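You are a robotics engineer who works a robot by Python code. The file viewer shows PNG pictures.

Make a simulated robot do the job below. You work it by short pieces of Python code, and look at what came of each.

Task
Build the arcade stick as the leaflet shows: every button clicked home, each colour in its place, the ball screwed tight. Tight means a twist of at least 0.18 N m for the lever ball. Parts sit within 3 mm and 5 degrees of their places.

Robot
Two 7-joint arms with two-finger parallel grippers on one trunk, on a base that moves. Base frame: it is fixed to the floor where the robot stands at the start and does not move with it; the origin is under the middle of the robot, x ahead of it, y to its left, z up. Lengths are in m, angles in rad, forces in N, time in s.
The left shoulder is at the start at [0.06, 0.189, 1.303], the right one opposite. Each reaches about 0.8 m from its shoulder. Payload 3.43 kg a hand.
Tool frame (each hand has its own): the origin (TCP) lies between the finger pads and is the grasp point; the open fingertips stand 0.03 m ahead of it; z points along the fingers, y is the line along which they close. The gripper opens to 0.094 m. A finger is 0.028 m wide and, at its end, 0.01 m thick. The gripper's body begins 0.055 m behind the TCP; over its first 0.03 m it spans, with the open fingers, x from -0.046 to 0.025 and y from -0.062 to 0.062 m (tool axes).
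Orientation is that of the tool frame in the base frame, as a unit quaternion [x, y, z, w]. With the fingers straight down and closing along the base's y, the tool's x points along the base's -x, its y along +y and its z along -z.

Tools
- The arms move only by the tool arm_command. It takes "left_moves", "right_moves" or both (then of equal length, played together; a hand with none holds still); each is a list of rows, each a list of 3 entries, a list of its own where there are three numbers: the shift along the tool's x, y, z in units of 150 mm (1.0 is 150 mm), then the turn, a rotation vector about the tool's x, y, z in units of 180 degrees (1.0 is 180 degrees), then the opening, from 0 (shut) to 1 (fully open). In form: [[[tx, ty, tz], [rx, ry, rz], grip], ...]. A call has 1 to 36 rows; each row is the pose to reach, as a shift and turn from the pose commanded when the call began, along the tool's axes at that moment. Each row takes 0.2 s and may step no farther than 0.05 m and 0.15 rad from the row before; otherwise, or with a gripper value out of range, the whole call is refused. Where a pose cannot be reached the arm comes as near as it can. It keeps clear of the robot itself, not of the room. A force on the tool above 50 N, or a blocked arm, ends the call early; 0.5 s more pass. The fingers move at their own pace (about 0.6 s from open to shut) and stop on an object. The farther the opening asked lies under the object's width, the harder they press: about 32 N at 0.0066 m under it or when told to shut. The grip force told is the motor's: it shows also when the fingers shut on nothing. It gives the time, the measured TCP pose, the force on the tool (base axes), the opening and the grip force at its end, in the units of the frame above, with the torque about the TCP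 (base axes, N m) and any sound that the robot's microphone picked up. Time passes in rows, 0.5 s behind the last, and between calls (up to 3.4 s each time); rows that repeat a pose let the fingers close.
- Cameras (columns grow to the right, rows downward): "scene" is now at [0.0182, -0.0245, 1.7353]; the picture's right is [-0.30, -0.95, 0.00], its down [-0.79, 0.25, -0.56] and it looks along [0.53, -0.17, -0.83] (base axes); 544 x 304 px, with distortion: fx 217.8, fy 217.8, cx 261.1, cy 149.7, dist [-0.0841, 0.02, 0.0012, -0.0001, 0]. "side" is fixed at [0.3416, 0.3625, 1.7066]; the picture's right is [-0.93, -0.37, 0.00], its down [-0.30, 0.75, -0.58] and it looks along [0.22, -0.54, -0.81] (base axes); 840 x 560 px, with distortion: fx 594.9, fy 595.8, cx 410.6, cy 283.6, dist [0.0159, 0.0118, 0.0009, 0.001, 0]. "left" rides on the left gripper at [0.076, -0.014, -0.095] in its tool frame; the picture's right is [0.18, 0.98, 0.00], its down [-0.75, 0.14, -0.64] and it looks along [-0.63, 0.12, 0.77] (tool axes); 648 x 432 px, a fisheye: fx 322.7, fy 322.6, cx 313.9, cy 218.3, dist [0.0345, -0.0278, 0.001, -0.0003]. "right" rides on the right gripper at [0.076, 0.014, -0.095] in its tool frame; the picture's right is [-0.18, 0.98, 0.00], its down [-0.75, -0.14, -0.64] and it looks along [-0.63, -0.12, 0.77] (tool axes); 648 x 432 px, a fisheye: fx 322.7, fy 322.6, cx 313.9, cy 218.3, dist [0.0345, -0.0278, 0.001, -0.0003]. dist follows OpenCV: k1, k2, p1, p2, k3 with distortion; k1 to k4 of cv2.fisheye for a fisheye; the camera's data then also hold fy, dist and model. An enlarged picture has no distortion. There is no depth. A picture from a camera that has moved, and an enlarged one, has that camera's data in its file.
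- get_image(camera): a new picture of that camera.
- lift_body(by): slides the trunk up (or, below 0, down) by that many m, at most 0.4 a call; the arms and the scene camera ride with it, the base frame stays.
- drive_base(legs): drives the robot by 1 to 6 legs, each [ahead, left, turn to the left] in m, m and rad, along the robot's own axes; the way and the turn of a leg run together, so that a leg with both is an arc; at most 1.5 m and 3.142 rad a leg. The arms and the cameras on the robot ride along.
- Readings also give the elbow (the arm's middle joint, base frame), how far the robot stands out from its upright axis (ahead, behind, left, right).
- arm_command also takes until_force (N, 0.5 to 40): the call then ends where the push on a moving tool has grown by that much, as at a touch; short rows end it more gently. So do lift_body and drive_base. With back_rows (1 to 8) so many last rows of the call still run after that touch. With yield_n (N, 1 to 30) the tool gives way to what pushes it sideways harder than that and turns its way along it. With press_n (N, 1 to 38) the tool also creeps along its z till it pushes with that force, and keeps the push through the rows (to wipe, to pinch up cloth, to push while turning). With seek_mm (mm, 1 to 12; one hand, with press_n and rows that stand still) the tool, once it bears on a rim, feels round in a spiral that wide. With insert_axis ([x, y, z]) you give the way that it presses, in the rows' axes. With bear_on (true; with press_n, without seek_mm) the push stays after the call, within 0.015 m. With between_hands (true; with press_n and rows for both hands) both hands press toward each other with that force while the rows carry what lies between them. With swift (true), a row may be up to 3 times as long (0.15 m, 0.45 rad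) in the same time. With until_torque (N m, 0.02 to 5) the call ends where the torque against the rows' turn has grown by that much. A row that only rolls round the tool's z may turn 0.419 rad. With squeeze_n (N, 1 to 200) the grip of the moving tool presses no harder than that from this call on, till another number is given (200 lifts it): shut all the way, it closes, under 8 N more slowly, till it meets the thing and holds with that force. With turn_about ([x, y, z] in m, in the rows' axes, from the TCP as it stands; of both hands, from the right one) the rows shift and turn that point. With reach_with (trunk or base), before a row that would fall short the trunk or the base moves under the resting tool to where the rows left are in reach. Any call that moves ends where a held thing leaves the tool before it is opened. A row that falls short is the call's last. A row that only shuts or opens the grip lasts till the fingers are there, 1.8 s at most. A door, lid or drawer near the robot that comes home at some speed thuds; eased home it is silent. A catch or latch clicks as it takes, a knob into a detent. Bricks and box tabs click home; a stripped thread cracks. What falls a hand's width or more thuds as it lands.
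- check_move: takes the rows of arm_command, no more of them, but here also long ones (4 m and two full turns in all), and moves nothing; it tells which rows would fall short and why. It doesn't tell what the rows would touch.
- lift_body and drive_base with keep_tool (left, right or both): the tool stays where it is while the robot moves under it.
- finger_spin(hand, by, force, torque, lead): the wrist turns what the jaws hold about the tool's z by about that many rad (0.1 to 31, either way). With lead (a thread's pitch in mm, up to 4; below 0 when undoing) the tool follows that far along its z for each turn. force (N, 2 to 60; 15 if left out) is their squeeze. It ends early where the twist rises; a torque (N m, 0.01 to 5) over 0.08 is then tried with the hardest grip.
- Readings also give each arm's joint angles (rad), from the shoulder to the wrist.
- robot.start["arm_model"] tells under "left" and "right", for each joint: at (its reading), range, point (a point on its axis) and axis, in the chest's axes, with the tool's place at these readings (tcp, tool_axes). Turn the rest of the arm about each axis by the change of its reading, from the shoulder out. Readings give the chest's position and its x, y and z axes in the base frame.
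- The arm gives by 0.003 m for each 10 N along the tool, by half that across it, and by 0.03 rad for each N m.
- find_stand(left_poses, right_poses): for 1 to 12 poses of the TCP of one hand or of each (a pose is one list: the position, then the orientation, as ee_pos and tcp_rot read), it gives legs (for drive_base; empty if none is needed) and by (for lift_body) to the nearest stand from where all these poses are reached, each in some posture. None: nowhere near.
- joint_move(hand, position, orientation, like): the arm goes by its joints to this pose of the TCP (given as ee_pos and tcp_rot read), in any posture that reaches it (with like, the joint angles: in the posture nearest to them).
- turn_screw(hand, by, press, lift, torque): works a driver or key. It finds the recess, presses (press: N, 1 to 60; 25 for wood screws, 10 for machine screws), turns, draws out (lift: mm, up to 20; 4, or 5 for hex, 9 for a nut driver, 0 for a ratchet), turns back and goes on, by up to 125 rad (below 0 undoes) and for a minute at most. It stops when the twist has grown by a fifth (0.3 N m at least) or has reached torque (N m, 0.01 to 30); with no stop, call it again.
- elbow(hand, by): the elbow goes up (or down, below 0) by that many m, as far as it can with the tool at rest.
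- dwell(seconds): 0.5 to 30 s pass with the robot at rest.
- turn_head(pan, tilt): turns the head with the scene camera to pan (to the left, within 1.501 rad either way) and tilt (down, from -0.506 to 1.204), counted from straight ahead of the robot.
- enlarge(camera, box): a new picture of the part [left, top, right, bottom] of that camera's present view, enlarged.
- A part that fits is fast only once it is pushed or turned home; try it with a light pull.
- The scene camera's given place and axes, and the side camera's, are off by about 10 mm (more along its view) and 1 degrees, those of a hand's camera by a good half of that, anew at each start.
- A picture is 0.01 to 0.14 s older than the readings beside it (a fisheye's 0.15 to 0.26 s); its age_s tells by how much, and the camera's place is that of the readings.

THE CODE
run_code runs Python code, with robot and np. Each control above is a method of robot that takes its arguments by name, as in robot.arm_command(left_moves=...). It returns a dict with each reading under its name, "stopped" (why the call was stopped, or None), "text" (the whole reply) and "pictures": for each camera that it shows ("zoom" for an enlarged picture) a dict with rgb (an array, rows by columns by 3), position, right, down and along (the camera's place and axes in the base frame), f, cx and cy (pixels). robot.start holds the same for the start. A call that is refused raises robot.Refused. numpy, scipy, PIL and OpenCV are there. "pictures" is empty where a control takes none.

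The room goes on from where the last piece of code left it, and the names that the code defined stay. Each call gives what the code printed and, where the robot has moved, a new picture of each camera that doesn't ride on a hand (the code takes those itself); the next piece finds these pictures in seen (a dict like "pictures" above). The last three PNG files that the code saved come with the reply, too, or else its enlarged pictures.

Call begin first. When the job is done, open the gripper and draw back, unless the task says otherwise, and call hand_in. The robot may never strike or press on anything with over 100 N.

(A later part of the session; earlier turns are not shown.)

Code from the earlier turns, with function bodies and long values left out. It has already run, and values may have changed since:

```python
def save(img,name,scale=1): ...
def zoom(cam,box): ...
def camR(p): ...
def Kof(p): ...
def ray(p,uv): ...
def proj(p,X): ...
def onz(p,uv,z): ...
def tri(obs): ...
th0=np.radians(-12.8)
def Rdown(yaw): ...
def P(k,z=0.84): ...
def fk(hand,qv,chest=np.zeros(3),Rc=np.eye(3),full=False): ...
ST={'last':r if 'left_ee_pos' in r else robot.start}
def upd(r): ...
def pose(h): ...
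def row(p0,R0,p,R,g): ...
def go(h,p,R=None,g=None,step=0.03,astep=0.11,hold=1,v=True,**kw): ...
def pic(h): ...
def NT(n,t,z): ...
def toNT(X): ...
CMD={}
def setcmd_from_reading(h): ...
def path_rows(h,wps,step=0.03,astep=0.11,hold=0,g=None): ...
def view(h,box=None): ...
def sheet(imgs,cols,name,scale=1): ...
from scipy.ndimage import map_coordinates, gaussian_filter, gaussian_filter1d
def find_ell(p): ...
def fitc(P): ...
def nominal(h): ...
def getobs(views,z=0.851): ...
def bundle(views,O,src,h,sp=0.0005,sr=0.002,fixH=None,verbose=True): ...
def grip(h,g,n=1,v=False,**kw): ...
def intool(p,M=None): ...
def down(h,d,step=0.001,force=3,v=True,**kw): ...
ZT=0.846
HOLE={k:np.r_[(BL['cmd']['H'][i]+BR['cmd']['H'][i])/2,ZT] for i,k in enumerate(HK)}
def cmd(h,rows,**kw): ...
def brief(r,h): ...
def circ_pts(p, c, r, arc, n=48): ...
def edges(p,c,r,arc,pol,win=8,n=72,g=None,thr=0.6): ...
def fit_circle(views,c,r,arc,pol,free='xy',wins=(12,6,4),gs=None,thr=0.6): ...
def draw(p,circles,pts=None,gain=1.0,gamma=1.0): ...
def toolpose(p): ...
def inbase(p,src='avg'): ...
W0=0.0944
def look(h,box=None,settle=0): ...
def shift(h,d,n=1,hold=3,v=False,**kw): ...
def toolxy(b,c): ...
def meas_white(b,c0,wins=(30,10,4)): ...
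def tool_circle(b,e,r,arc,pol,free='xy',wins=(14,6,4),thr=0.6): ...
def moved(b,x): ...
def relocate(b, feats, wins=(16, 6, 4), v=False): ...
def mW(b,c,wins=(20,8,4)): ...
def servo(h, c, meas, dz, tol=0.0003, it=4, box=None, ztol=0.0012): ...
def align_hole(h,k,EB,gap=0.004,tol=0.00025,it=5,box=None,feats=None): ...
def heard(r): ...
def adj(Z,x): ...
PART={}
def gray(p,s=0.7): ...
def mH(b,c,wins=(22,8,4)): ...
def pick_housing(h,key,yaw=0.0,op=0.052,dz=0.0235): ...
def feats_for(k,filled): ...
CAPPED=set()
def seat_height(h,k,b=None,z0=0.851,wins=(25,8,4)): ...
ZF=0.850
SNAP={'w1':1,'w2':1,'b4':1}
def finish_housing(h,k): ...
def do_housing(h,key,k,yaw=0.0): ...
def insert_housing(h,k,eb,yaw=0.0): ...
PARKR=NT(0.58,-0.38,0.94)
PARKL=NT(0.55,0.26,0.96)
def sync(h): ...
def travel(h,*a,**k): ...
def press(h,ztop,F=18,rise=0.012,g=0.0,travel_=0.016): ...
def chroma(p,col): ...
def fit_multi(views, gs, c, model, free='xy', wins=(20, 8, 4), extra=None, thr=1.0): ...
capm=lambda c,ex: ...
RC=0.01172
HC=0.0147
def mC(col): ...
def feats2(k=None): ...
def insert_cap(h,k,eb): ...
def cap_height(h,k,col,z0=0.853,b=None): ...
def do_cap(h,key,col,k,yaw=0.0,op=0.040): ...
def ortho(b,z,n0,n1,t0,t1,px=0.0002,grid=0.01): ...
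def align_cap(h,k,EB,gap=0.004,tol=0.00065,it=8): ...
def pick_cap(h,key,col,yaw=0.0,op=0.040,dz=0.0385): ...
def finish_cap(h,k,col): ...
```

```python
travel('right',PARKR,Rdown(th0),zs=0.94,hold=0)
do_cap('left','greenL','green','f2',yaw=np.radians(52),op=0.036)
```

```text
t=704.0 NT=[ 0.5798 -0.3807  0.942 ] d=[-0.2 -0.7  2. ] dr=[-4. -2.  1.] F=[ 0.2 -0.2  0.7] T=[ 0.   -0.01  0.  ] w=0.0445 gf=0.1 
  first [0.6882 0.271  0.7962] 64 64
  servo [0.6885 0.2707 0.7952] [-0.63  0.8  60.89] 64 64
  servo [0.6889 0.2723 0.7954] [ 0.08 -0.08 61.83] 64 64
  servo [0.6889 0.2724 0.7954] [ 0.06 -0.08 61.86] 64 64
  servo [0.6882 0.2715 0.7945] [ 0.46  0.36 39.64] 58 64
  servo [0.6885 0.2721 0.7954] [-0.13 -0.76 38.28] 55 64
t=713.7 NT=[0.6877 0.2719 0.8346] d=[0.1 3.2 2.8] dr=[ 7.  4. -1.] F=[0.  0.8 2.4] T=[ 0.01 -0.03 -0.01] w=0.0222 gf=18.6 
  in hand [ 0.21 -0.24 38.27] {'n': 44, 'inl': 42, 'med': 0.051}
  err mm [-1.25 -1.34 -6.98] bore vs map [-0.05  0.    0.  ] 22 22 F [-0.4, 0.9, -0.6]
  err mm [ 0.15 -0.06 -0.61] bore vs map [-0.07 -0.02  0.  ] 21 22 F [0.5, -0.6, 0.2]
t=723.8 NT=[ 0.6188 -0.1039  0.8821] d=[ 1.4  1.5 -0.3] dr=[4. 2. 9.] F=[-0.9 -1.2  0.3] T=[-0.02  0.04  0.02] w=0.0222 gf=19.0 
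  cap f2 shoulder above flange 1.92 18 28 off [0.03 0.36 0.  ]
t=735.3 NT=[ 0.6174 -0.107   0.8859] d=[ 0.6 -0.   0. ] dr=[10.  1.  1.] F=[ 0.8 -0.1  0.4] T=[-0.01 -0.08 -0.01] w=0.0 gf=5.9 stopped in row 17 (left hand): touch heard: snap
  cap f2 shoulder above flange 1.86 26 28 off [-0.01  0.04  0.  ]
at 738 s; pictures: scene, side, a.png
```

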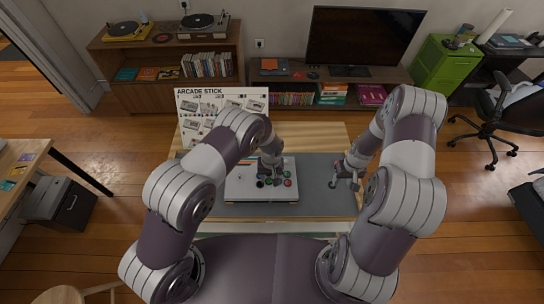

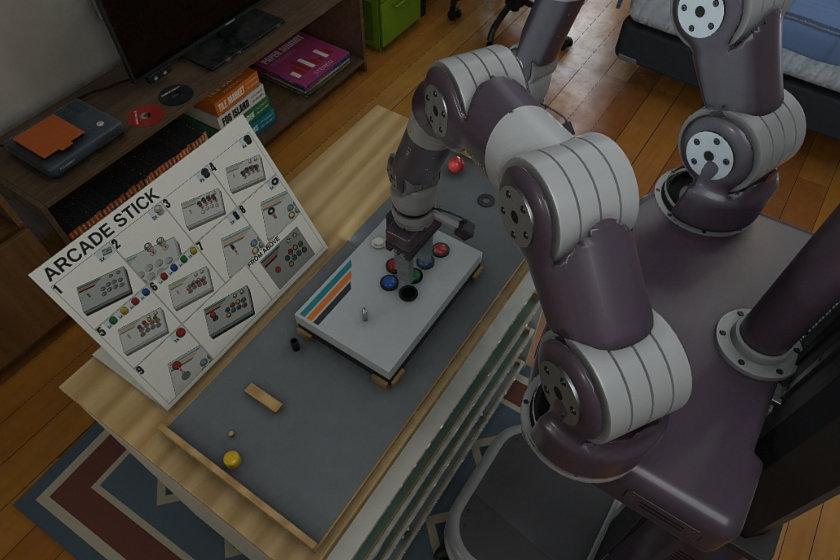

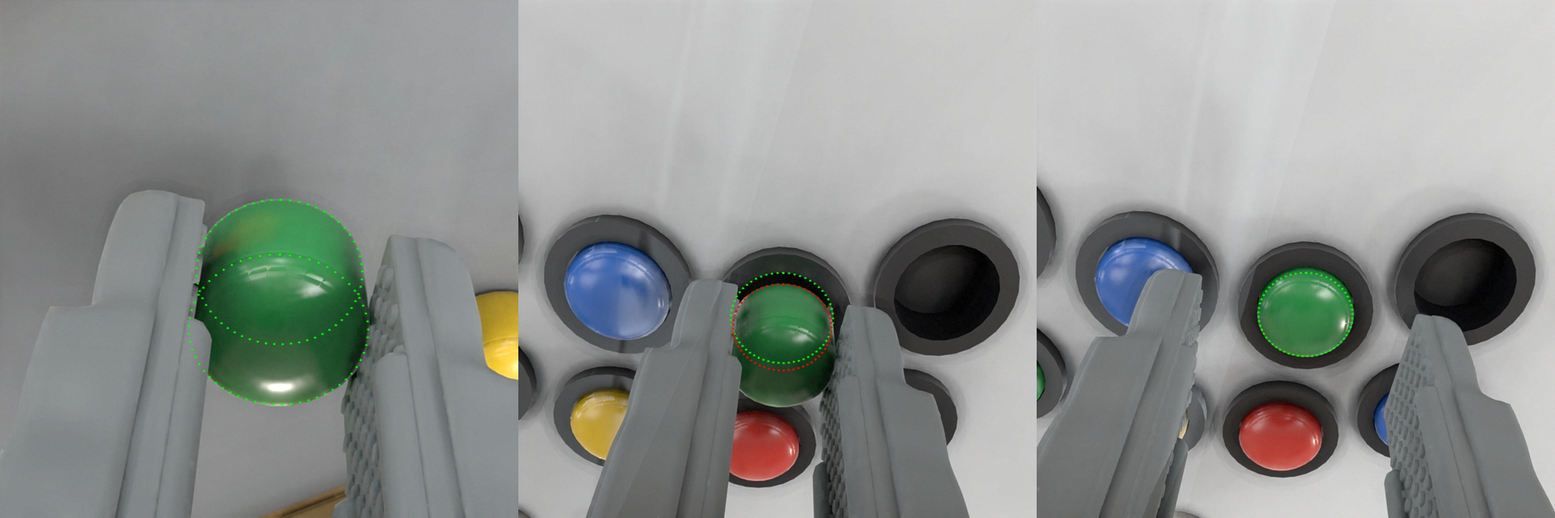

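```python
def chroma(p,col):
    I=p['rgb'].astype(float);R_,G_,B_=I[...,0],I[...,1],I[...,2];S=I.mean(2)+25
    v={'green':G_-np.maximum(R_,B_),'red':R_-np.maximum(G_,B_),'blue':B_-np.maximum(R_,G_),'yellow':np.minimum(R_,G_)-B_,'yellow2':np.minimum(R_,G_)-B_}[col]
    return gaussian_filter(np.clip(v/S,-0.03,0.35 if col!='yellow2' else 0.9)*200,1.0)
h='left';c=PART['yelL'].copy();c[2]=0.7955
travel('left',NT(0.66,0.1,0.95),zs=0.95,hold=0,v=False)
travel(h,[c[0],c[1],c[2]+0.07],Rdown(th0+np.pi/2),zs=0.92,g=0.038/W0)
b=look(h,[215,70,375,230]);m=mC('yellow2')
c,r_,i=m(b,c,wins=(30,14,6));print(toNT(c),i)
im=draw(b,[(c,RC),(c+[0,0,HC],RC)],gain=1.6,gamma=0.8)
sheet([im,ortho(b,0.7955,0.62,0.7496,0.25,0.3796)],2,'a.png')
```

```text
t=744.6 NT=[0.668  0.3207 0.8662] d=[-0.   2.7  0.7] dr=[3. 0. 4.] F=[-0.5 -0.   0.3] T=[-0.02 -0.   -0.01] w=0.038 gf=0.0 
[0.6682 0.3165 0.7956] {'n': 64, 'inl': 58, 'med': 0.075}
at 745 s; pictures: scene, side, a.png
```

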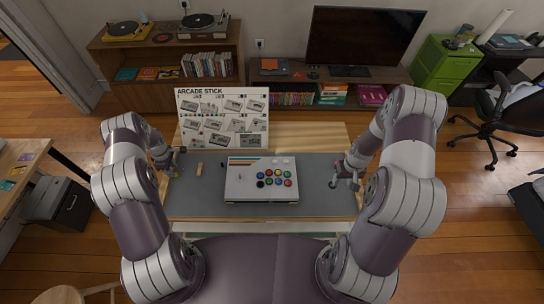

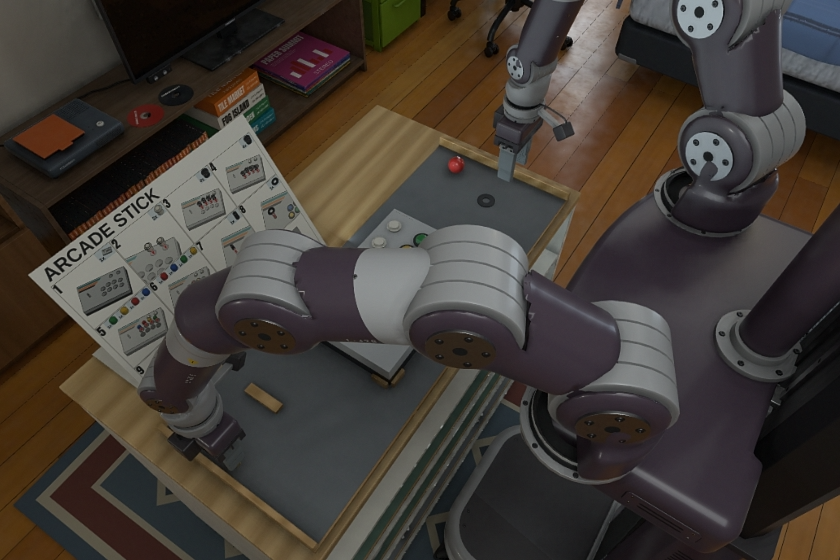

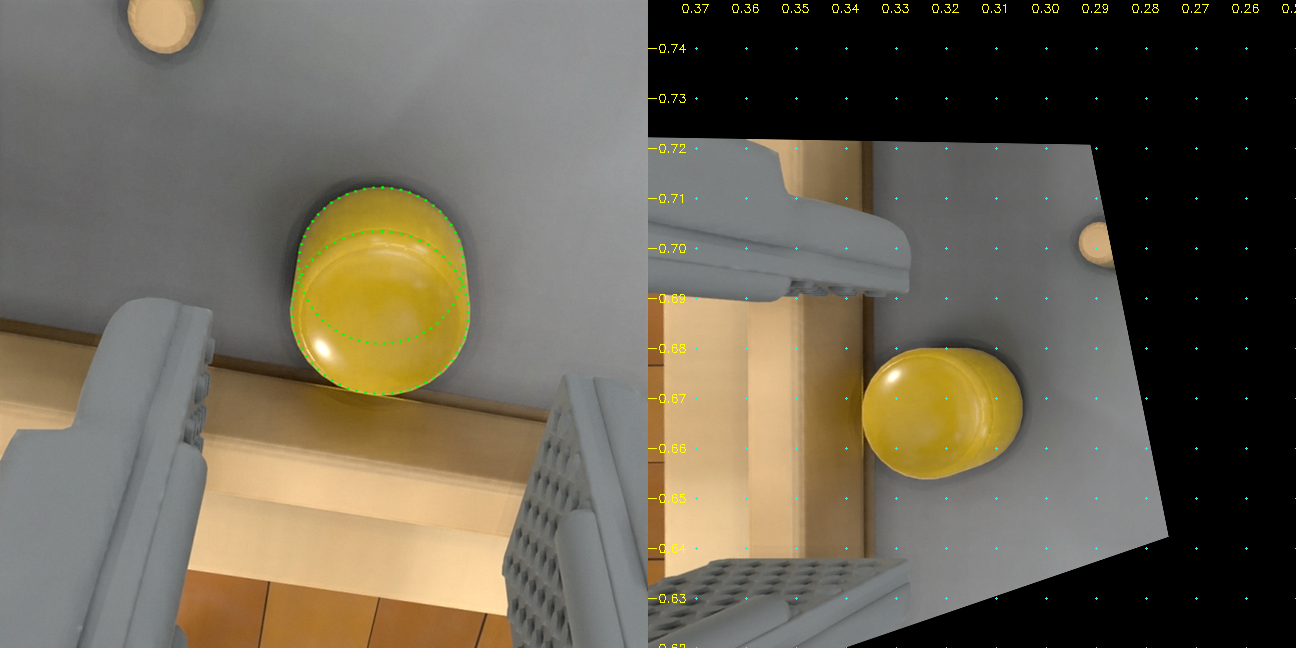

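```python
PART['yelL']=c.copy()
box=[225,90,375,240]
b,c,e=servo(h,c,m,0.060,it=4,tol=0.0008,ztol=0.003,box=box)
b,c,e=servo(h,c,m,0.0385,it=5,tol=0.0009,ztol=0.001,box=box)
im0=draw(b,[(c,RC),(c+[0,0,HC],RC)],gain=1.6,gamma=0.8)
grip(h,0.0,n=3,v=True,squeeze_n=20)
shift(h,[0,0,0.035],n=4)
b=look(h,box);c=b['P0']+b['R0'].apply([e[0],0,e[2]])
hm=lambda c,ex:[(c,ex[0],(-65,65),-1),(c+[0,0,ex[1]],ex[0],(135,225),-1)]
c,ex,i=fit_multi([b],[chroma(b,'yellow2')],c,hm,'xy',extra=[RC,HC],wins=(14,6,4));eb=toolxy(b,c);print(eb*1000,i)
im1=draw(b,[(c,RC),(c+[0,0,HC],RC)],gain=1.6,gamma=0.8);sheet([im0,im1],2,'a.png')
assert np.hypot(*eb[:2])<0.002 and 0.021<ST['last'][h+'_width']<0.0245
r,im,_=insert_cap(h,'f1',eb)
assert not(r['stopped'] and pose(h)[0][2]>0.8845)
im2=finish_cap(h,'f1','yellow')
sheet([im1,im,im2],3,'a.png',0.8);print(SNAP)
```

```text
servo [0.6682 0.3164 0.7958] [ 4.49  0.15 69.91] 59 64
  servo [0.667  0.3176 0.7962] [-0.22  0.15 60.29] 56 64
  servo [0.667  0.3176 0.7962] [-0.2   0.15 60.26] 57 64
  servo [0.6673 0.3172 0.7958] [-1.33  0.2  39.05] 52 62
  servo [0.6673 0.3183 0.795 ] [ 0.02 -0.18 39.29] 56 64
t=749.8 NT=[0.6672 0.3183 0.8359] d=[-0.3  3.2  2.1] dr=[4. 5. 2.] F=[-0.3 -0.6 -0.1] T=[-0.    0.01  0.02] w=0.0229 gf=19.2 
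[-0.0427 -0.1604 39.2848] {'n': 44, 'inl': 26, 'med': 0.113}
  err mm [-1.31 -1.5  -8.24] bore vs map [-0.06  0.01  0.  ] 22 22 F [0.0, 0.6, 0.5]
  err mm [-0.8  -1.    0.46] bore vs map [-0.07  0.04  0.  ] 22 22 F [-0.4, 0.2, -0.4]
  err mm [ 0.38 -1.22  1.23] bore vs map [-0.09  0.05  0.  ] 19 22 F [-0.3, -0.8, 0.3]
  err mm [-0.7   0.22  1.28] bore vs map [-0.07  0.02  0.  ] 21 21 F [0.4, 0.5, 0.4]
  err mm [ 0.74 -0.    1.52] bore vs map [-0.09  0.01  0.  ] 21 21 F [0.7, 0.5, -0.5]
  err mm [-0.26 -0.18 -0.04] bore vs map [-0.07  0.06  0.  ] 21 21 F [-0.5, 0.0, -0.4]
t=765.2 NT=[ 0.6034 -0.0681  0.8828] d=[ 0.6  1.8 -0.4] dr=[10. -1.  3.] F=[-0.7 -0.2 -0.6] T=[-0.02 -0.02  0.02] w=0.0229 gf=19.4 
  cap f1 shoulder above flange 1.99 19 28 off [0.05 0.46 0.  ]
t=774.9 NT=[ 0.6036 -0.0692  0.8849] d=[1.  0.6 0. ] dr=[6. 1. 3.] F=[1.7 0.6 2.1] T=[ 0.03 -0.07  0.  ] w=0.0 gf=13.2 stopped in row 14 (left hand): touch heard: snap
  cap f1 shoulder above flange 2.75 24 28 off [-0.02  0.16  0.  ]
{'w1': 1, 'w2': 1, 'b4': 1, 'b3': ['heard: snap'], 'b2': ['heard: snap'], 'b1': ['heard: snap'], 'f1': ['heard: snap'], 'f2': ['heard: snap'], 'f3': ['heard: snap'], 'f4': ['heard: snap'], 'cb4': ['heard: snap'], 'cb3': ['heard: snap'], 'cb2': ['heard: snap'], 'cb1': ['heard: snap'], 'cf4': ['heard: snap'], 'cf3': ['heard: snap'], 'cf2': ['heard: snap'], 'cf1': ['heard: snap']}
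at 777 s; pictures: scene, side, a.png
```

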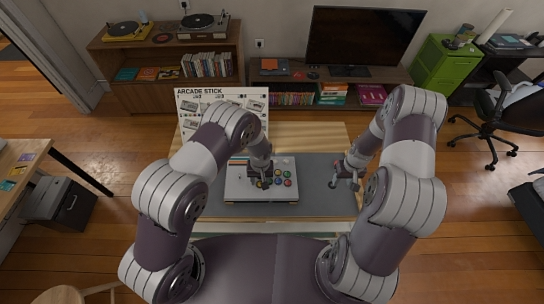

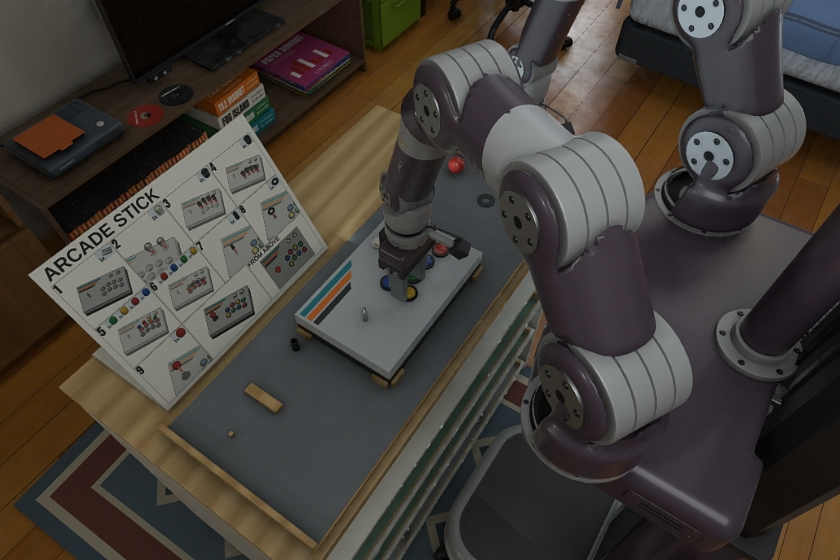

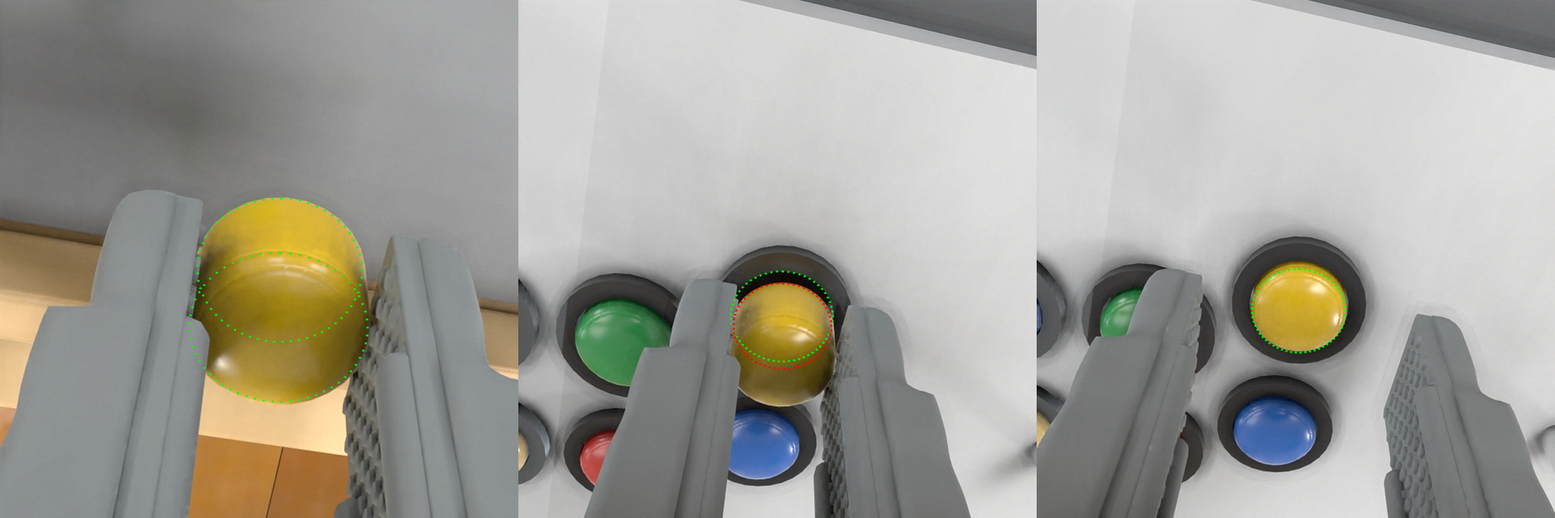

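```python
c=NT(0.636,0.017,0.88)
VS=[]
travel(h,[c[0],c[1],0.93],Rdown(th0),zs=0.95,g=0.07/W0)
for yaw in (0,np.pi/2,-np.pi/2):
    go(h,[c[0],c[1],0.93],Rdown(th0+yaw),hold=5)
    w=look(h,[120,0,520,270]);z=look(h,[250,100,350,200]);VS.append((w,z))
sheet([draw(z,[],gain=1.4,gamma=0.9) for w,z in VS],3,'a.png',0.8)
sheet([draw(w,[],gain=1.4,gamma=0.9) for w,z in VS],3,'b.png',0.8)
```

```text
t=779.8 NT=[0.6364 0.0188 0.9325] d=[0.4 1.8 2.5] dr=[4. 0. 3.] F=[ 0.5  0.1 -0.4] T=[ 0.01 -0.01 -0.01] w=0.0699 gf=0.1 
t=781.1 NT=[0.6364 0.0188 0.9326] d=[0.4 1.8 2.6] dr=[4. 0. 3.] F=[-0.9 -0.4  0.6] T=[ 0.01 -0.02 -0.02] w=0.0699 gf=0.0 
t=785.2 NT=[0.6373 0.0184 0.9316] d=[1.3 1.4 1.6] dr=[ 8.  4. -2.] F=[-0.5  0.2  0.7] T=[ 0.02 -0.01  0.02] w=0.0699 gf=0.0 
t=787.8 NT=[0.6372 0.0188 0.9314] d=[1.2 1.8 1.4] dr=[   -6.     8. -1948.] F=[0.6 0.4 0.2] T=[ 0.04 -0.02  0.03] w=0.0699 gf=0.0  left hand out of reach, approached as far as the arm can: row 12 (row 12: joint 7 at its end (1 is at the shoulder); short by 0.0 m and 0.105 rad)
at 788 s; pictures: scene, side, a.png, b.png
```

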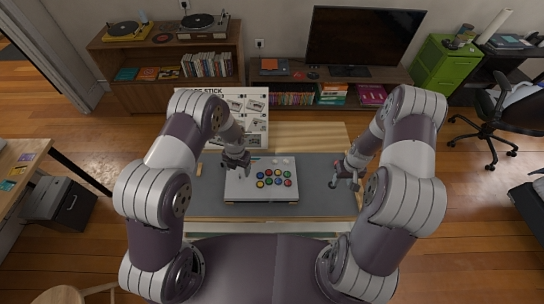

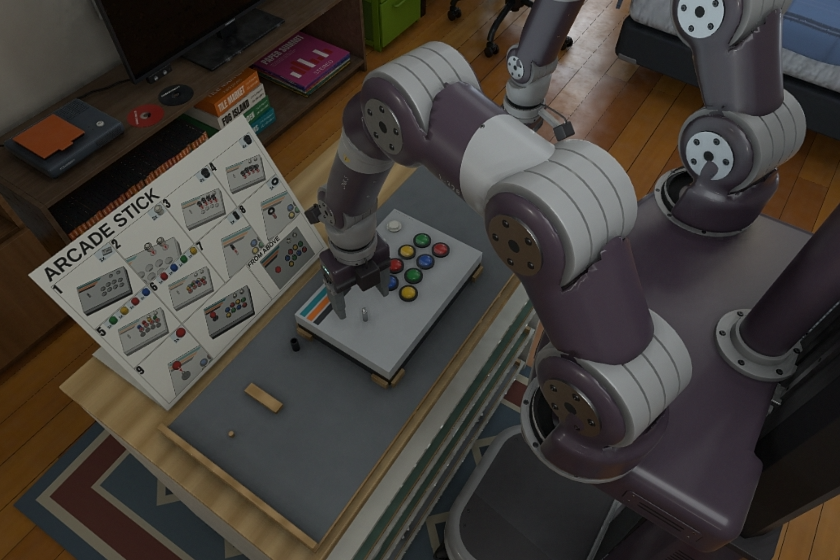

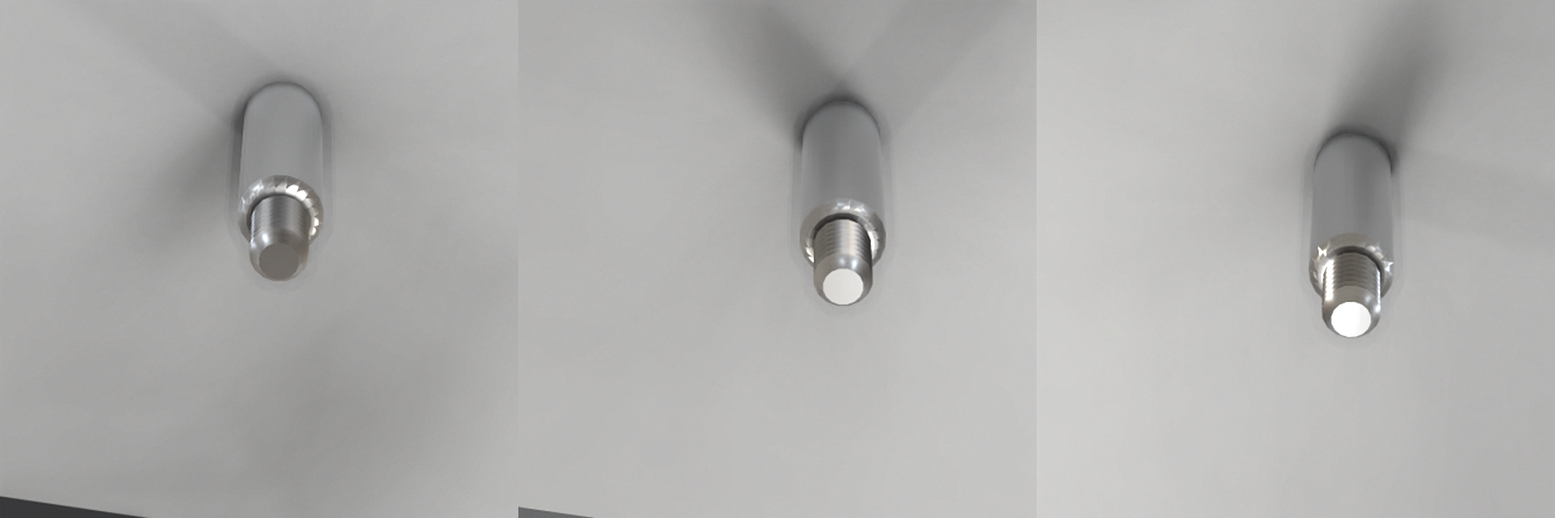

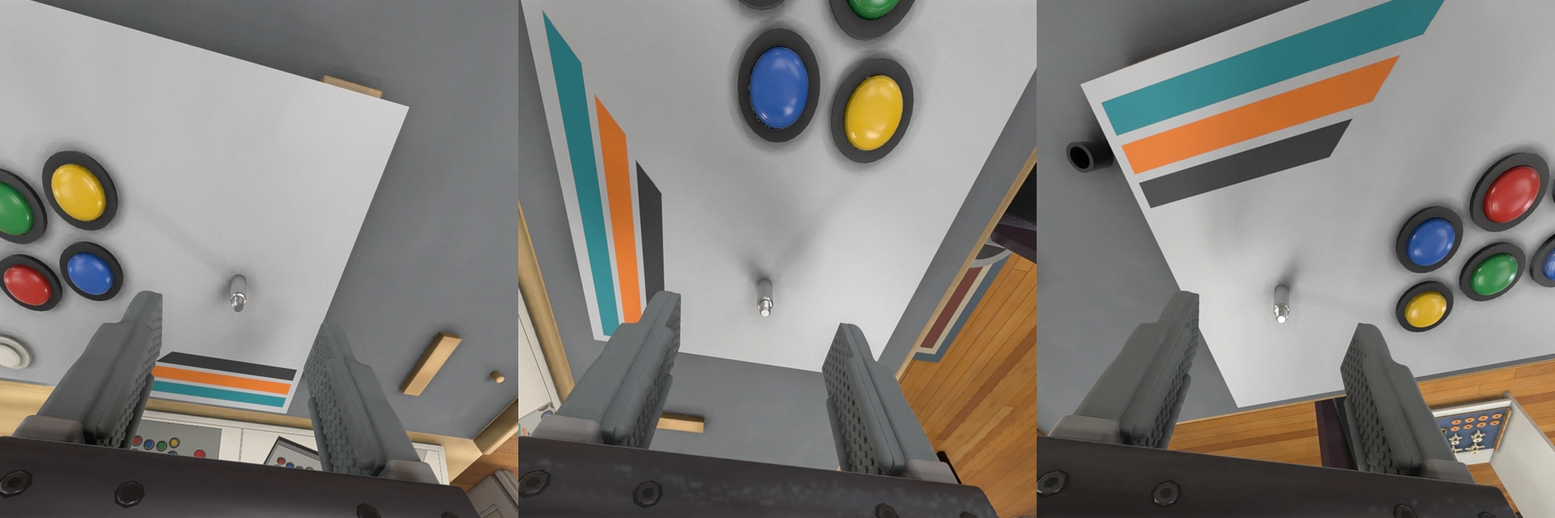

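```python
CMD[h]=pose(h)
go(h,[c[0],c[1],0.935],Rdown(th0+1.3),hold=0);go(h,[c[0],c[1],0.935],Rdown(th0),hold=3)
def transfer(z,w0,w1):
    # apply to z the correction that took w0 to w1
    Rz=w1['R0']*w0['R0'].inv();return moved(z,np.r_[w1['P0']-w0['P0'],Rz.as_rotvec()[2]])
ZZ=[]
for w,z in VS:
    w1=relocate(w,feats2(),wins=(10,5,3),v=True);ZZ.append(transfer(z,w,w1))
X,e=tri([(ZZ[0],np.array((279,261.5))/0.8),(ZZ[1],np.array((843.5-518.4,286))/0.8),(ZZ[2],np.array((1350.5-1036.8,319.5))/0.8)]);print(toNT(X),e)
out=[]
for z in ZZ:
    cb,rb,i=fit_circle([z],[X[0],X[1],ZT],0.0045,(-70,70),0,'r',wins=(10,5));print('base r',rb,i['inl'],i['n'])
    ct,rt,i=fit_circle([z],X,0.002,(0,355),0,'r',wins=(5,4));print('tip r',rt,i['inl'],i['n'])
    out.append(draw(z,[(cb,rb),(ct,rt),(np.r_[X[:2],ZT+0.024],0.0045,(255,0,0)),(np.r_[X[:2],X[2]-0.0015],0.003,(0,0,255))],gain=1.4,gamma=0.9)[50:480,200:520])
sheet(out,3,'a.png',1.6)
SH=X.copy()
```

```text
t=791.0 NT=[0.6351 0.0177 0.9353] d=[-0.9  0.7  0.3] dr=[-0. -6. -3.] F=[-0.1  0.3 -0.5] T=[-0.01 -0.   -0.04] w=0.0699 gf=0.0 
t=794.0 NT=[0.6342 0.0192 0.9348] d=[-1.8  2.2 -0.2] dr=[-2. -4.  5.] F=[-0.1  0.2  0.5] T=[0.03 0.04 0.  ] w=0.0699 gf=0.0 
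   reloc [0.08 0.99 0.6 ] 6.3 inl 178 205
   reloc [ 0.36  1.53 -1.05] 2.9 inl 144 150
   reloc [ 0.66  1.28 -0.26] -41.8 inl 261 272
[0.6344 0.0189 0.881 ] [np.float64(0.00026262500708503807), np.float64(0.00020126050833812277), np.float64(7.639961744805824e-05)]
base r 0.004202781360158834 23 28
tip r 0.0018989091171267018 40 58
base r 0.004314963463292458 27 28
tip r 0.0019925340237902304 71 71
base r 0.004433314787463026 19 28
tip r 0.0019915418109393256 71 71
at 794 s; pictures: scene, side, a.png
```

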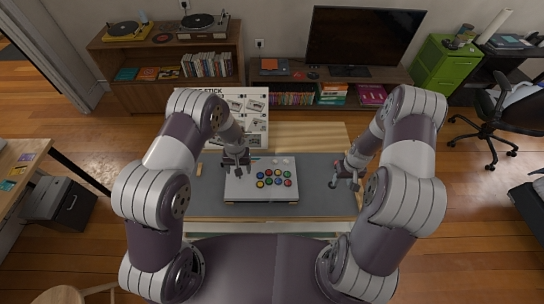

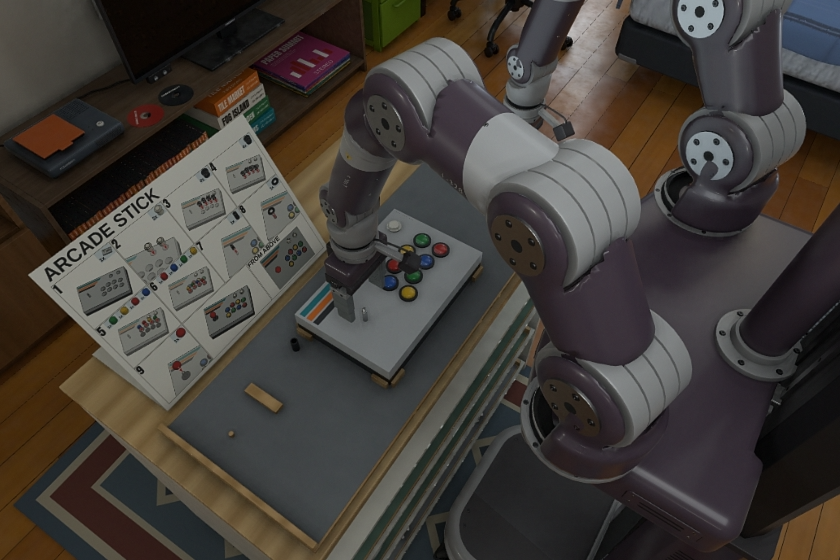

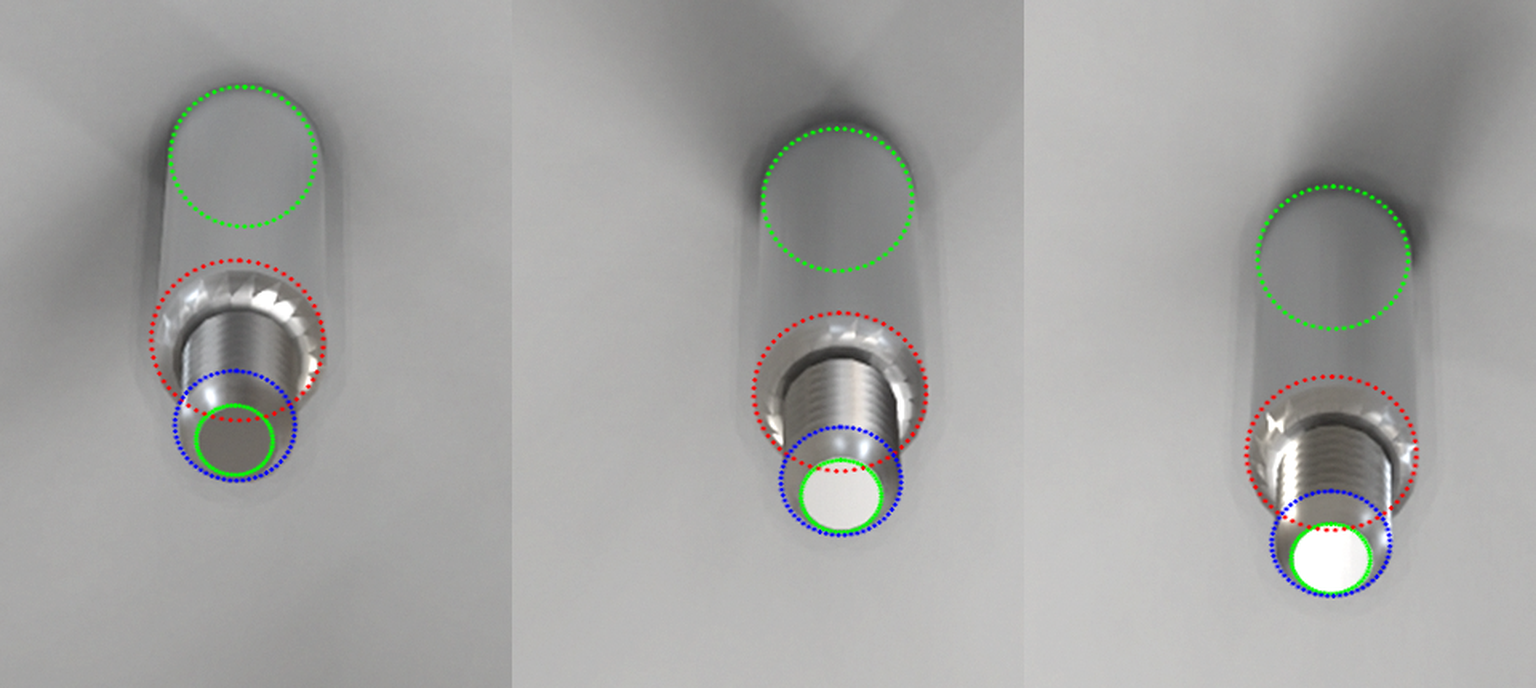

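```python
c=PART['sleeve'].copy()
VV=[]
travel(h,[c[0],c[1],0.90],Rdown(th0),zs=0.94,g=0.036/W0);VV.append(look(h,[240,80,360,200]))
go(h,[c[0],c[1],0.89],Rdown(th0-np.pi/2),hold=6);VV.append(look(h,[240,80,360,200]))
sheet([draw(b,[(c,0.005)],gain=2,gamma=0.7) for b in VV],2,'a.png')
```

```text
t=796.7 NT=[0.7178 0.1116 0.8995] d=[-1.1  0.2 -0.5] dr=[ 1. -8. -5.] F=[ 0.6  0.1 -0.2] T=[-0.01 -0.02 -0.02] w=0.0359 gf=0.1 
t=801.0 NT=[0.7202 0.1115 0.8907] d=[1.3 0.1 0.7] dr=[-5. -3.  2.] F=[-0.1  0.7 -0.1] T=[ 0.05 -0.03  0.01] w=0.0359 gf=0.0
at 801 s; pictures: scene, side, a.png
```

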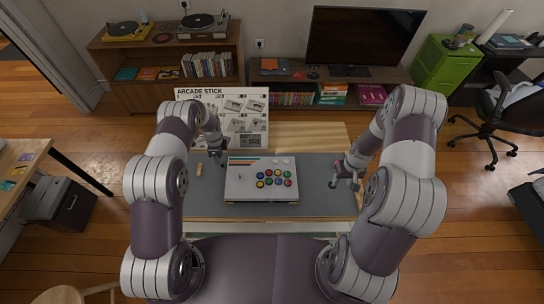

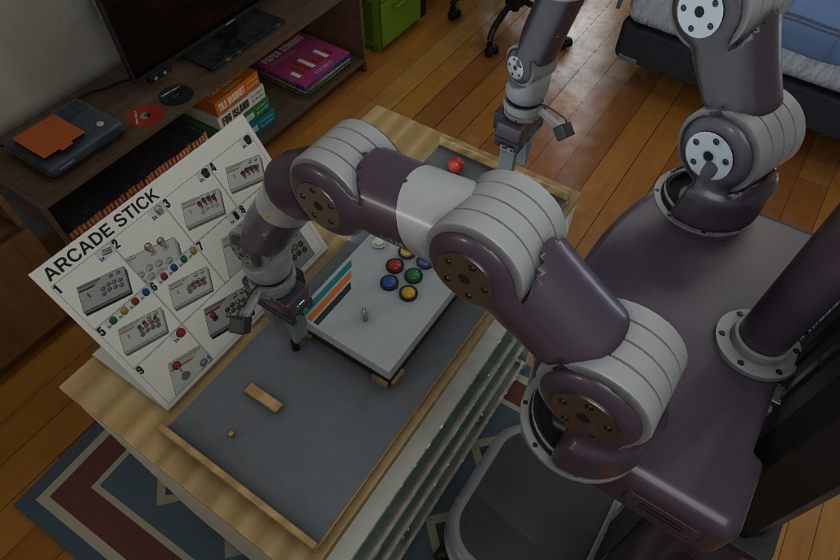

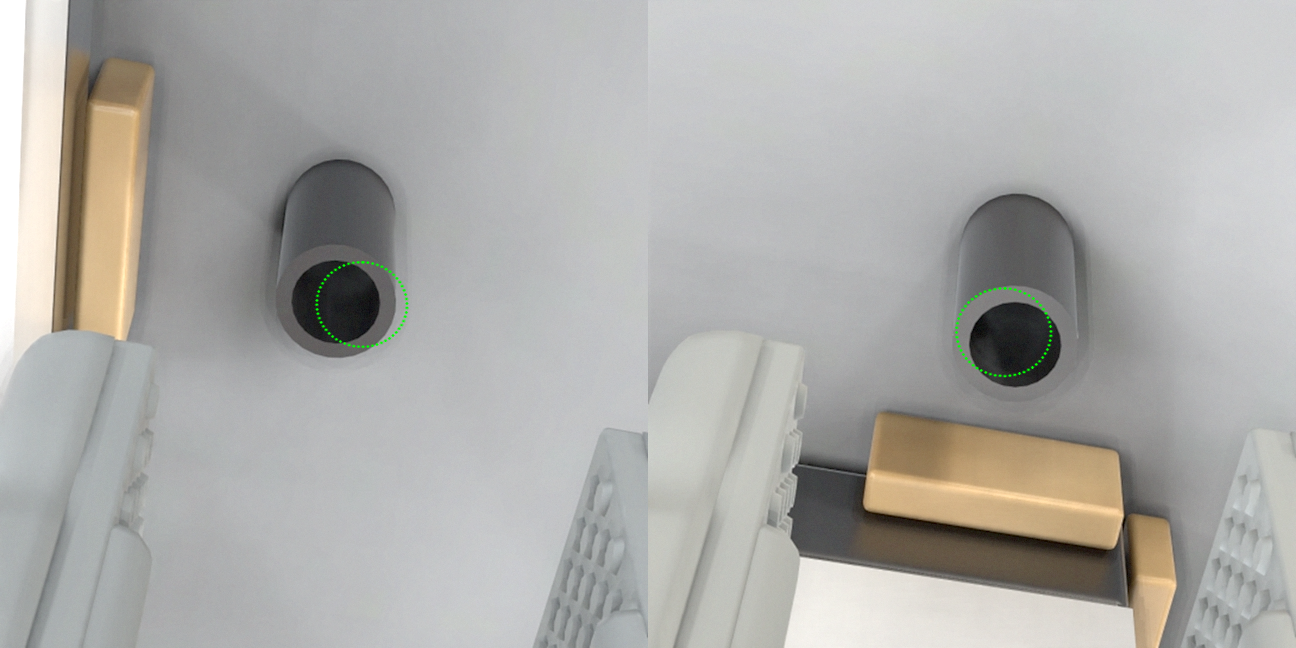

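```python
X,e=tri([(VV[0],(336,301)),(VV[1],(1015-648,344))]);print(toNT(X),e)
for b in VV:
    c1,r1,i=fit_circle([b],X,0.005,(0,355),1,'xyr',wins=(10,5,4));print('bore',toNT(c1),r1,i['inl'],i['n'])
    c2,r2,i=fit_circle([b],[c1[0],c1[1],0.7955],0.0066,(-75,75),1,'zr',wins=(14,6,4));print('bottom',toNT(c2),r2,i['inl'],i['n'])
b=VV[1]
for uv,z in [((876-648,412),0.7955),((1120-648,452),0.7955),((866-648,478),0.809),((1122-648,515),0.809),((800-648,560),0.82)]:
    print(toNT(onz(b,uv,z)))
```

```text
[0.7206 0.1087 0.8196] [np.float64(4.339686503395662e-05), np.float64(4.339686503412104e-05)]
bore [0.7207 0.1087 0.8196] 0.004954959278236858 71 71
bottom [0.7207 0.1087 0.7945] 0.006918049492661852 30 30
bore [0.7206 0.1086 0.8196] 0.004969192261625704 71 71
bottom [0.7206 0.1086 0.7944] 0.006938729363589325 27 30
[0.7068 0.0842 0.7955]
[0.739  0.0845 0.7955]
[0.7068 0.0824 0.809 ]
[0.7389 0.0833 0.809 ]
[0.7005 0.0764 0.82  ]
at 801 s; pictures: none, as the robot has not moved
```

```python
RS=0.00496;RSO=0.00685;HS=0.0245
def mS(b,c,wins=(20,8,4)):
    c,r,i=fit_circle([b],c,RS,(0,355),1,'xy',wins=wins)
    c,r,i=fit_circle([b],c,RS,(0,355),1,'xyz',wins=(5,4))
    return c,r,i
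box=[245,130,355,240]
c=X.copy()
d=c-(VV[1]['P0']+VV[1]['R0'].apply([0,0,0.043]));shift(h,d,n=4,hold=4)
grip(h,0.030/W0,n=2)
b,c,e=servo(h,c,mS,0.043,it=3,tol=0.0008,ztol=0.003,box=[245,115,355,225])
b,c,e=servo(h,c,mS,0.019,it=6,tol=0.0006,ztol=0.0015,box=[245,140,355,250])
im0=draw(b,[(c,RS)],gain=2,gamma=0.7)
grip(h,0.0,n=3,v=True,squeeze_n=15)
shift(h,[0,0,0.03],n=3)
box=[245,140,355,250]
b=look(h,box);c=b['P0']+b['R0'].apply([e[0],0,e[2]]);c,r_,i=mS(b,c,wins=(12,5));ef=toolxy(b,c)
eb,rb,ib,cb=tool_circle(b,ef+[0,0,HS],RSO,(-60,60),1,'xy',wins=(10,5,4))
print('in hand top',np.round(ef*1000,2),i['inl'],i['n'],'bottom',np.round(eb*1000,2),ib['inl'],ib['n'])
sheet([im0,draw(b,[(c,RS),(cb,RSO)],gain=2,gamma=0.7)],2,'a.png')
```

```text
servo [0.7206 0.1098 0.8186] [-0.27  0.25 42.06] 71 71
  servo [0.7206 0.1098 0.8187] [-0.21  0.25 41.95] 71 71
  servo [0.7209 0.1096 0.8195] [ 0.39  0.23 19.31] 71 71
t=807.0 NT=[0.7209 0.109  0.8383] d=[ 0.4  0.1 -1.2] dr=[-2. -3.  2.] F=[-0.3 -0.3  0. ] T=[-0.02  0.02  0.01] w=0.0128 gf=15.8 
in hand top [-0.21 -0.06 18.19] 53 53 bottom [ 0.36 -0.24 42.69] 22 24
at 808 s; pictures: scene, side, a.png
```

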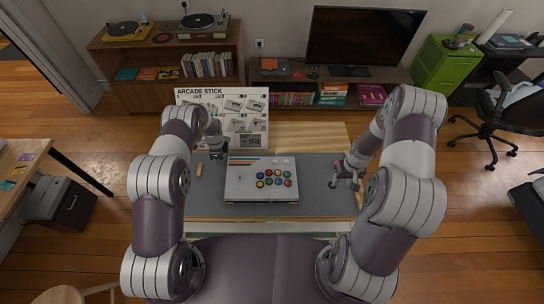

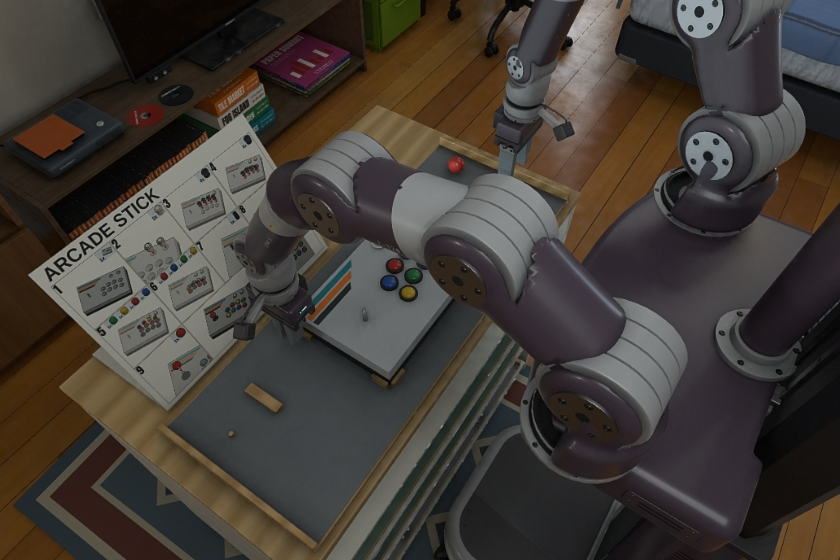

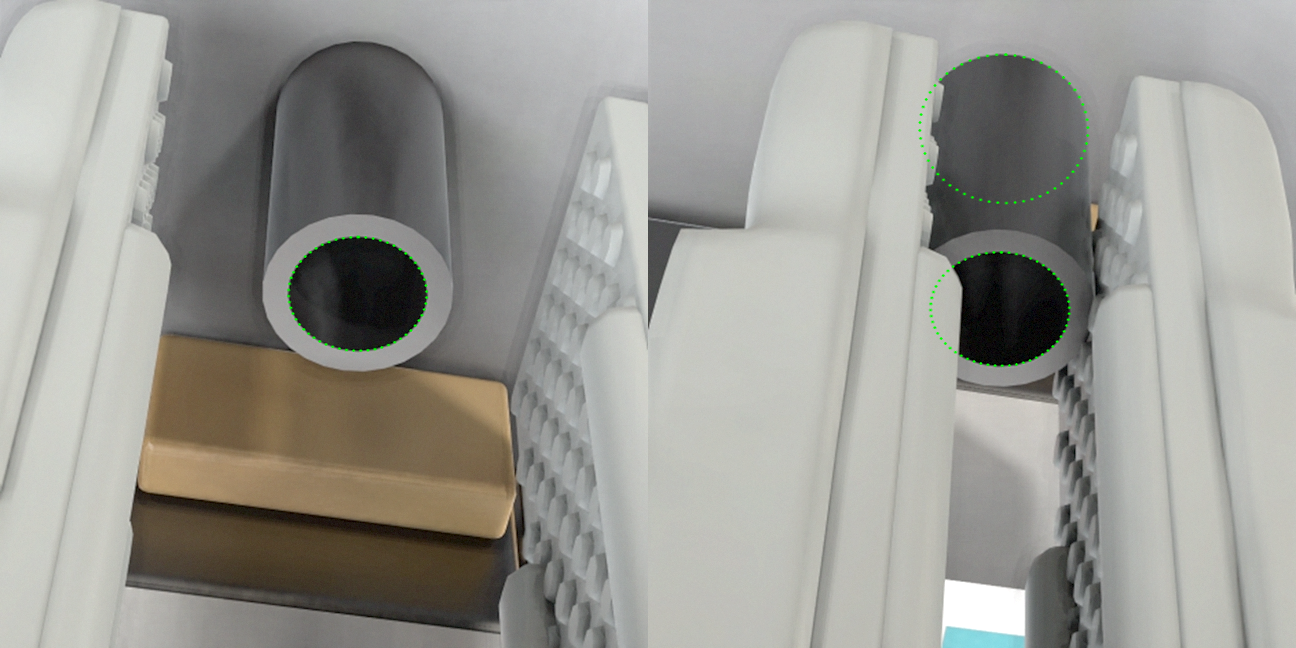

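```python
EB=np.array([0.0,-0.00015,0.0435])
def loc_shaft(h,zbox=None):
    w=look(h,[110,20,400,250] if h=='left' else [110,20,420,250]);w1=relocate(w,feats2(),wins=(10,5,3),v=True)
    z=transfer(look(h,zbox or ([250,105,350,205] if h=='left' else [275,105,375,205])),w,w1)
    return w1,z
def align_shaft(h,EB,zb,tol=0.0004,it=8,zbox=None):
    for j in range(it):
        w,z=loc_shaft(h,zbox)
        pb=w['P0']+w['R0'].apply(EB);d=np.r_[SH[:2],zb]-pb
        print('  err mm',np.round(toNT(d)*1000,2),'F',ST['last'][h+'_ft_force'])
        if np.hypot(d[0],d[1])<tol and abs(d[2])<0.0015: break
        if j<it-1: shift(h,d*([1,1,1] if abs(d[2])>0.0015 else [0.7,0.7,0]),n=1+int(abs(d[2])/0.005),hold=3)
    return w,z,pb
def shaft_circles(): return [(np.r_[SH[:2],ZT],0.0045),(np.r_[SH[:2],ZT+0.0245],0.0045),(SH,0.002)]
travel(h,np.r_[SH[:2],SH[2]+EB[2]+0.012],Rdown(th0),zs=0.95)
w,z,pb=align_shaft(h,EB,SH[2]+0.004)
sheet([draw(w,[],gain=1.4,gamma=0.9),draw(z,shaft_circles()+[(pb,RSO,(255,0,0))],gain=1.4,gamma=0.9)],2,'a.png')
```

```text
t=812.6 NT=[0.633  0.0174 0.9377] d=[-1.4 -1.6  1.2] dr=[-2. -0. -1.] F=[0.1 0.3 0. ] T=[0.02 0.02 0.02] w=0.0128 gf=15.4 
   reloc [-0.19  2.27 -0.07] 4.8 inl 230 239
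  err mm [ 1.11 -0.79 -8.88] F [0.2, 0.3, 0.0]
   reloc [0.55 0.74 0.66] 4.7 inl 220 228
  err mm [-0.76 -0.37  0.19] F [0.3, -0.1, 0.3]
   reloc [0.53 1.14 0.1 ] 4.5 inl 219 225
  err mm [-0.85 -0.74  0.7 ] F [-0.2, -0.1, -0.5]
   reloc [0.41 1.31 0.24] 4.9 inl 221 229
  err mm [-0.73 -0.    1.06] F [0.2, -0.7, -0.6]
   reloc [0.63 1.92 0.5 ] 4.9 inl 222 229
  err mm [ 0.43 -0.43  0.32] F [0.8, -0.3, 0.8]
   reloc [-0.06  1.17  0.94] 4.4 inl 221 229
  err mm [-0.56  0.27  0.85] F [0.3, -0.6, 0.4]
   reloc [0.94 2.83 0.3 ] 5.2 inl 214 219
  err mm [-0.47 -1.23  1.25] F [-0.5, 0.4, -0.5]
   reloc [1.08 1.83 0.54] 4.6 inl 222 231
  err mm [-0.3   0.29  1.06] F [-0.2, 0.4, 0.6]
at 819 s; pictures: scene, side, a.png
```

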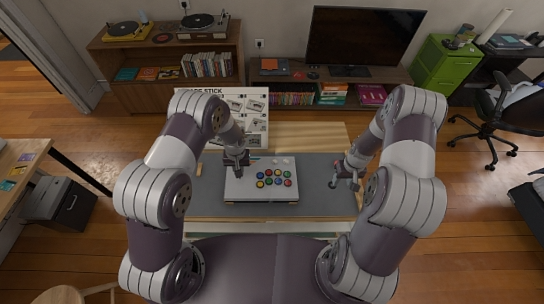

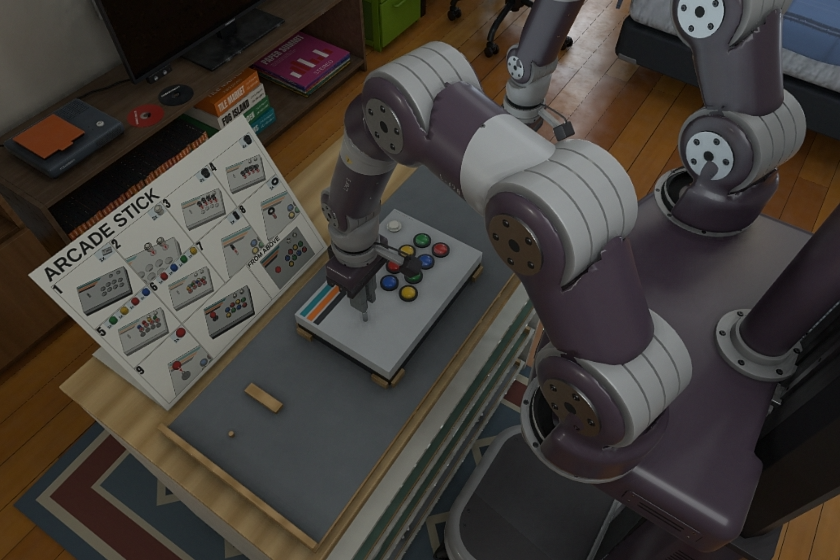

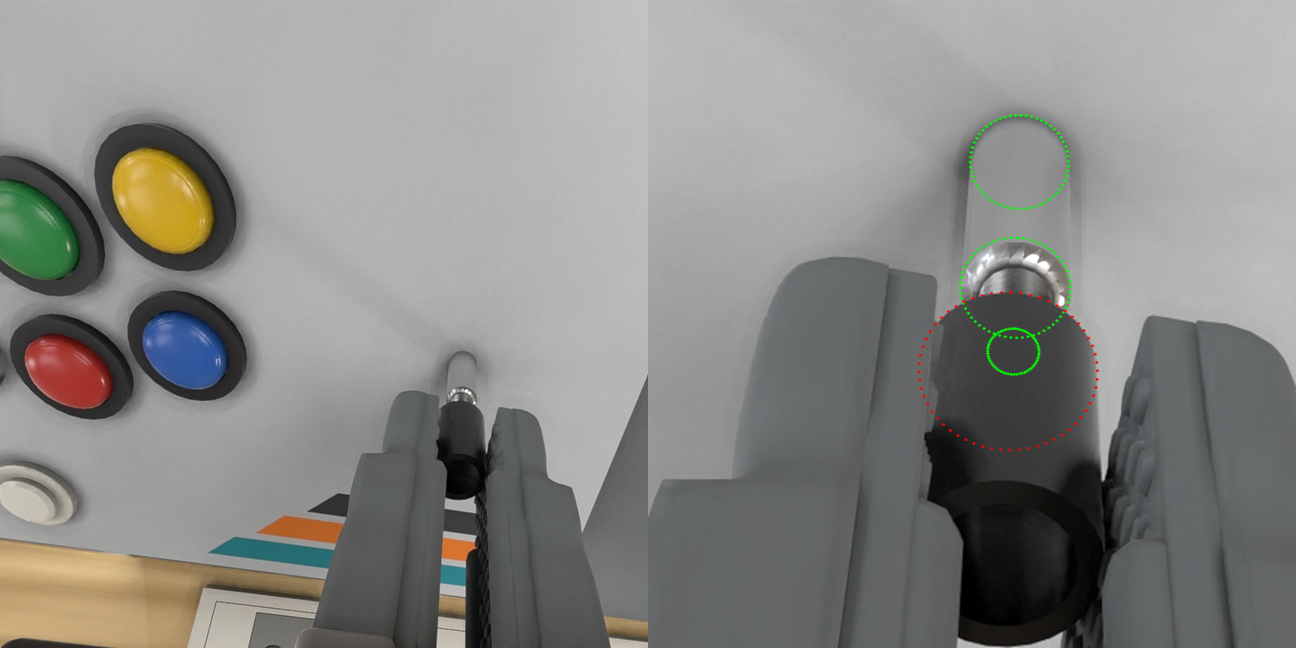

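```python
sync(h)
r=down(h,0.018,0.0008,4)
if not r['stopped']: r=down(h,0.026,0.001,4)
w,z=loc_shaft(h,[240,120,360,240]);print('sleeve bottom above case',(w['P0'][2]-EB[2]-ZT)*1000)
save(draw(z,[],gain=1.6,gamma=0.8),'a.png')
```

```text
t=824.1 NT=[0.6333 0.0169 0.9091] d=[-0.1  0.5 -0.5] dr=[-2. -0. -3.] F=[0.2 0.4 0.1] T=[0.   0.   0.02] w=0.0128 gf=15.3 
t=828.9 NT=[0.6337 0.0178 0.8896] d=[0.3 1.4 0. ] dr=[-2. -2. -1.] F=[-0.1  0.1  1.3] T=[ 0.    0.   -0.02] w=0.0128 gf=15.9 stopped in row 22 (left hand): touch
   reloc [0.83 1.43 0.59] 6.3 inl 153 157
sleeve bottom above case 0.42607344296918814
at 829 s; pictures: scene, side, a.png
```

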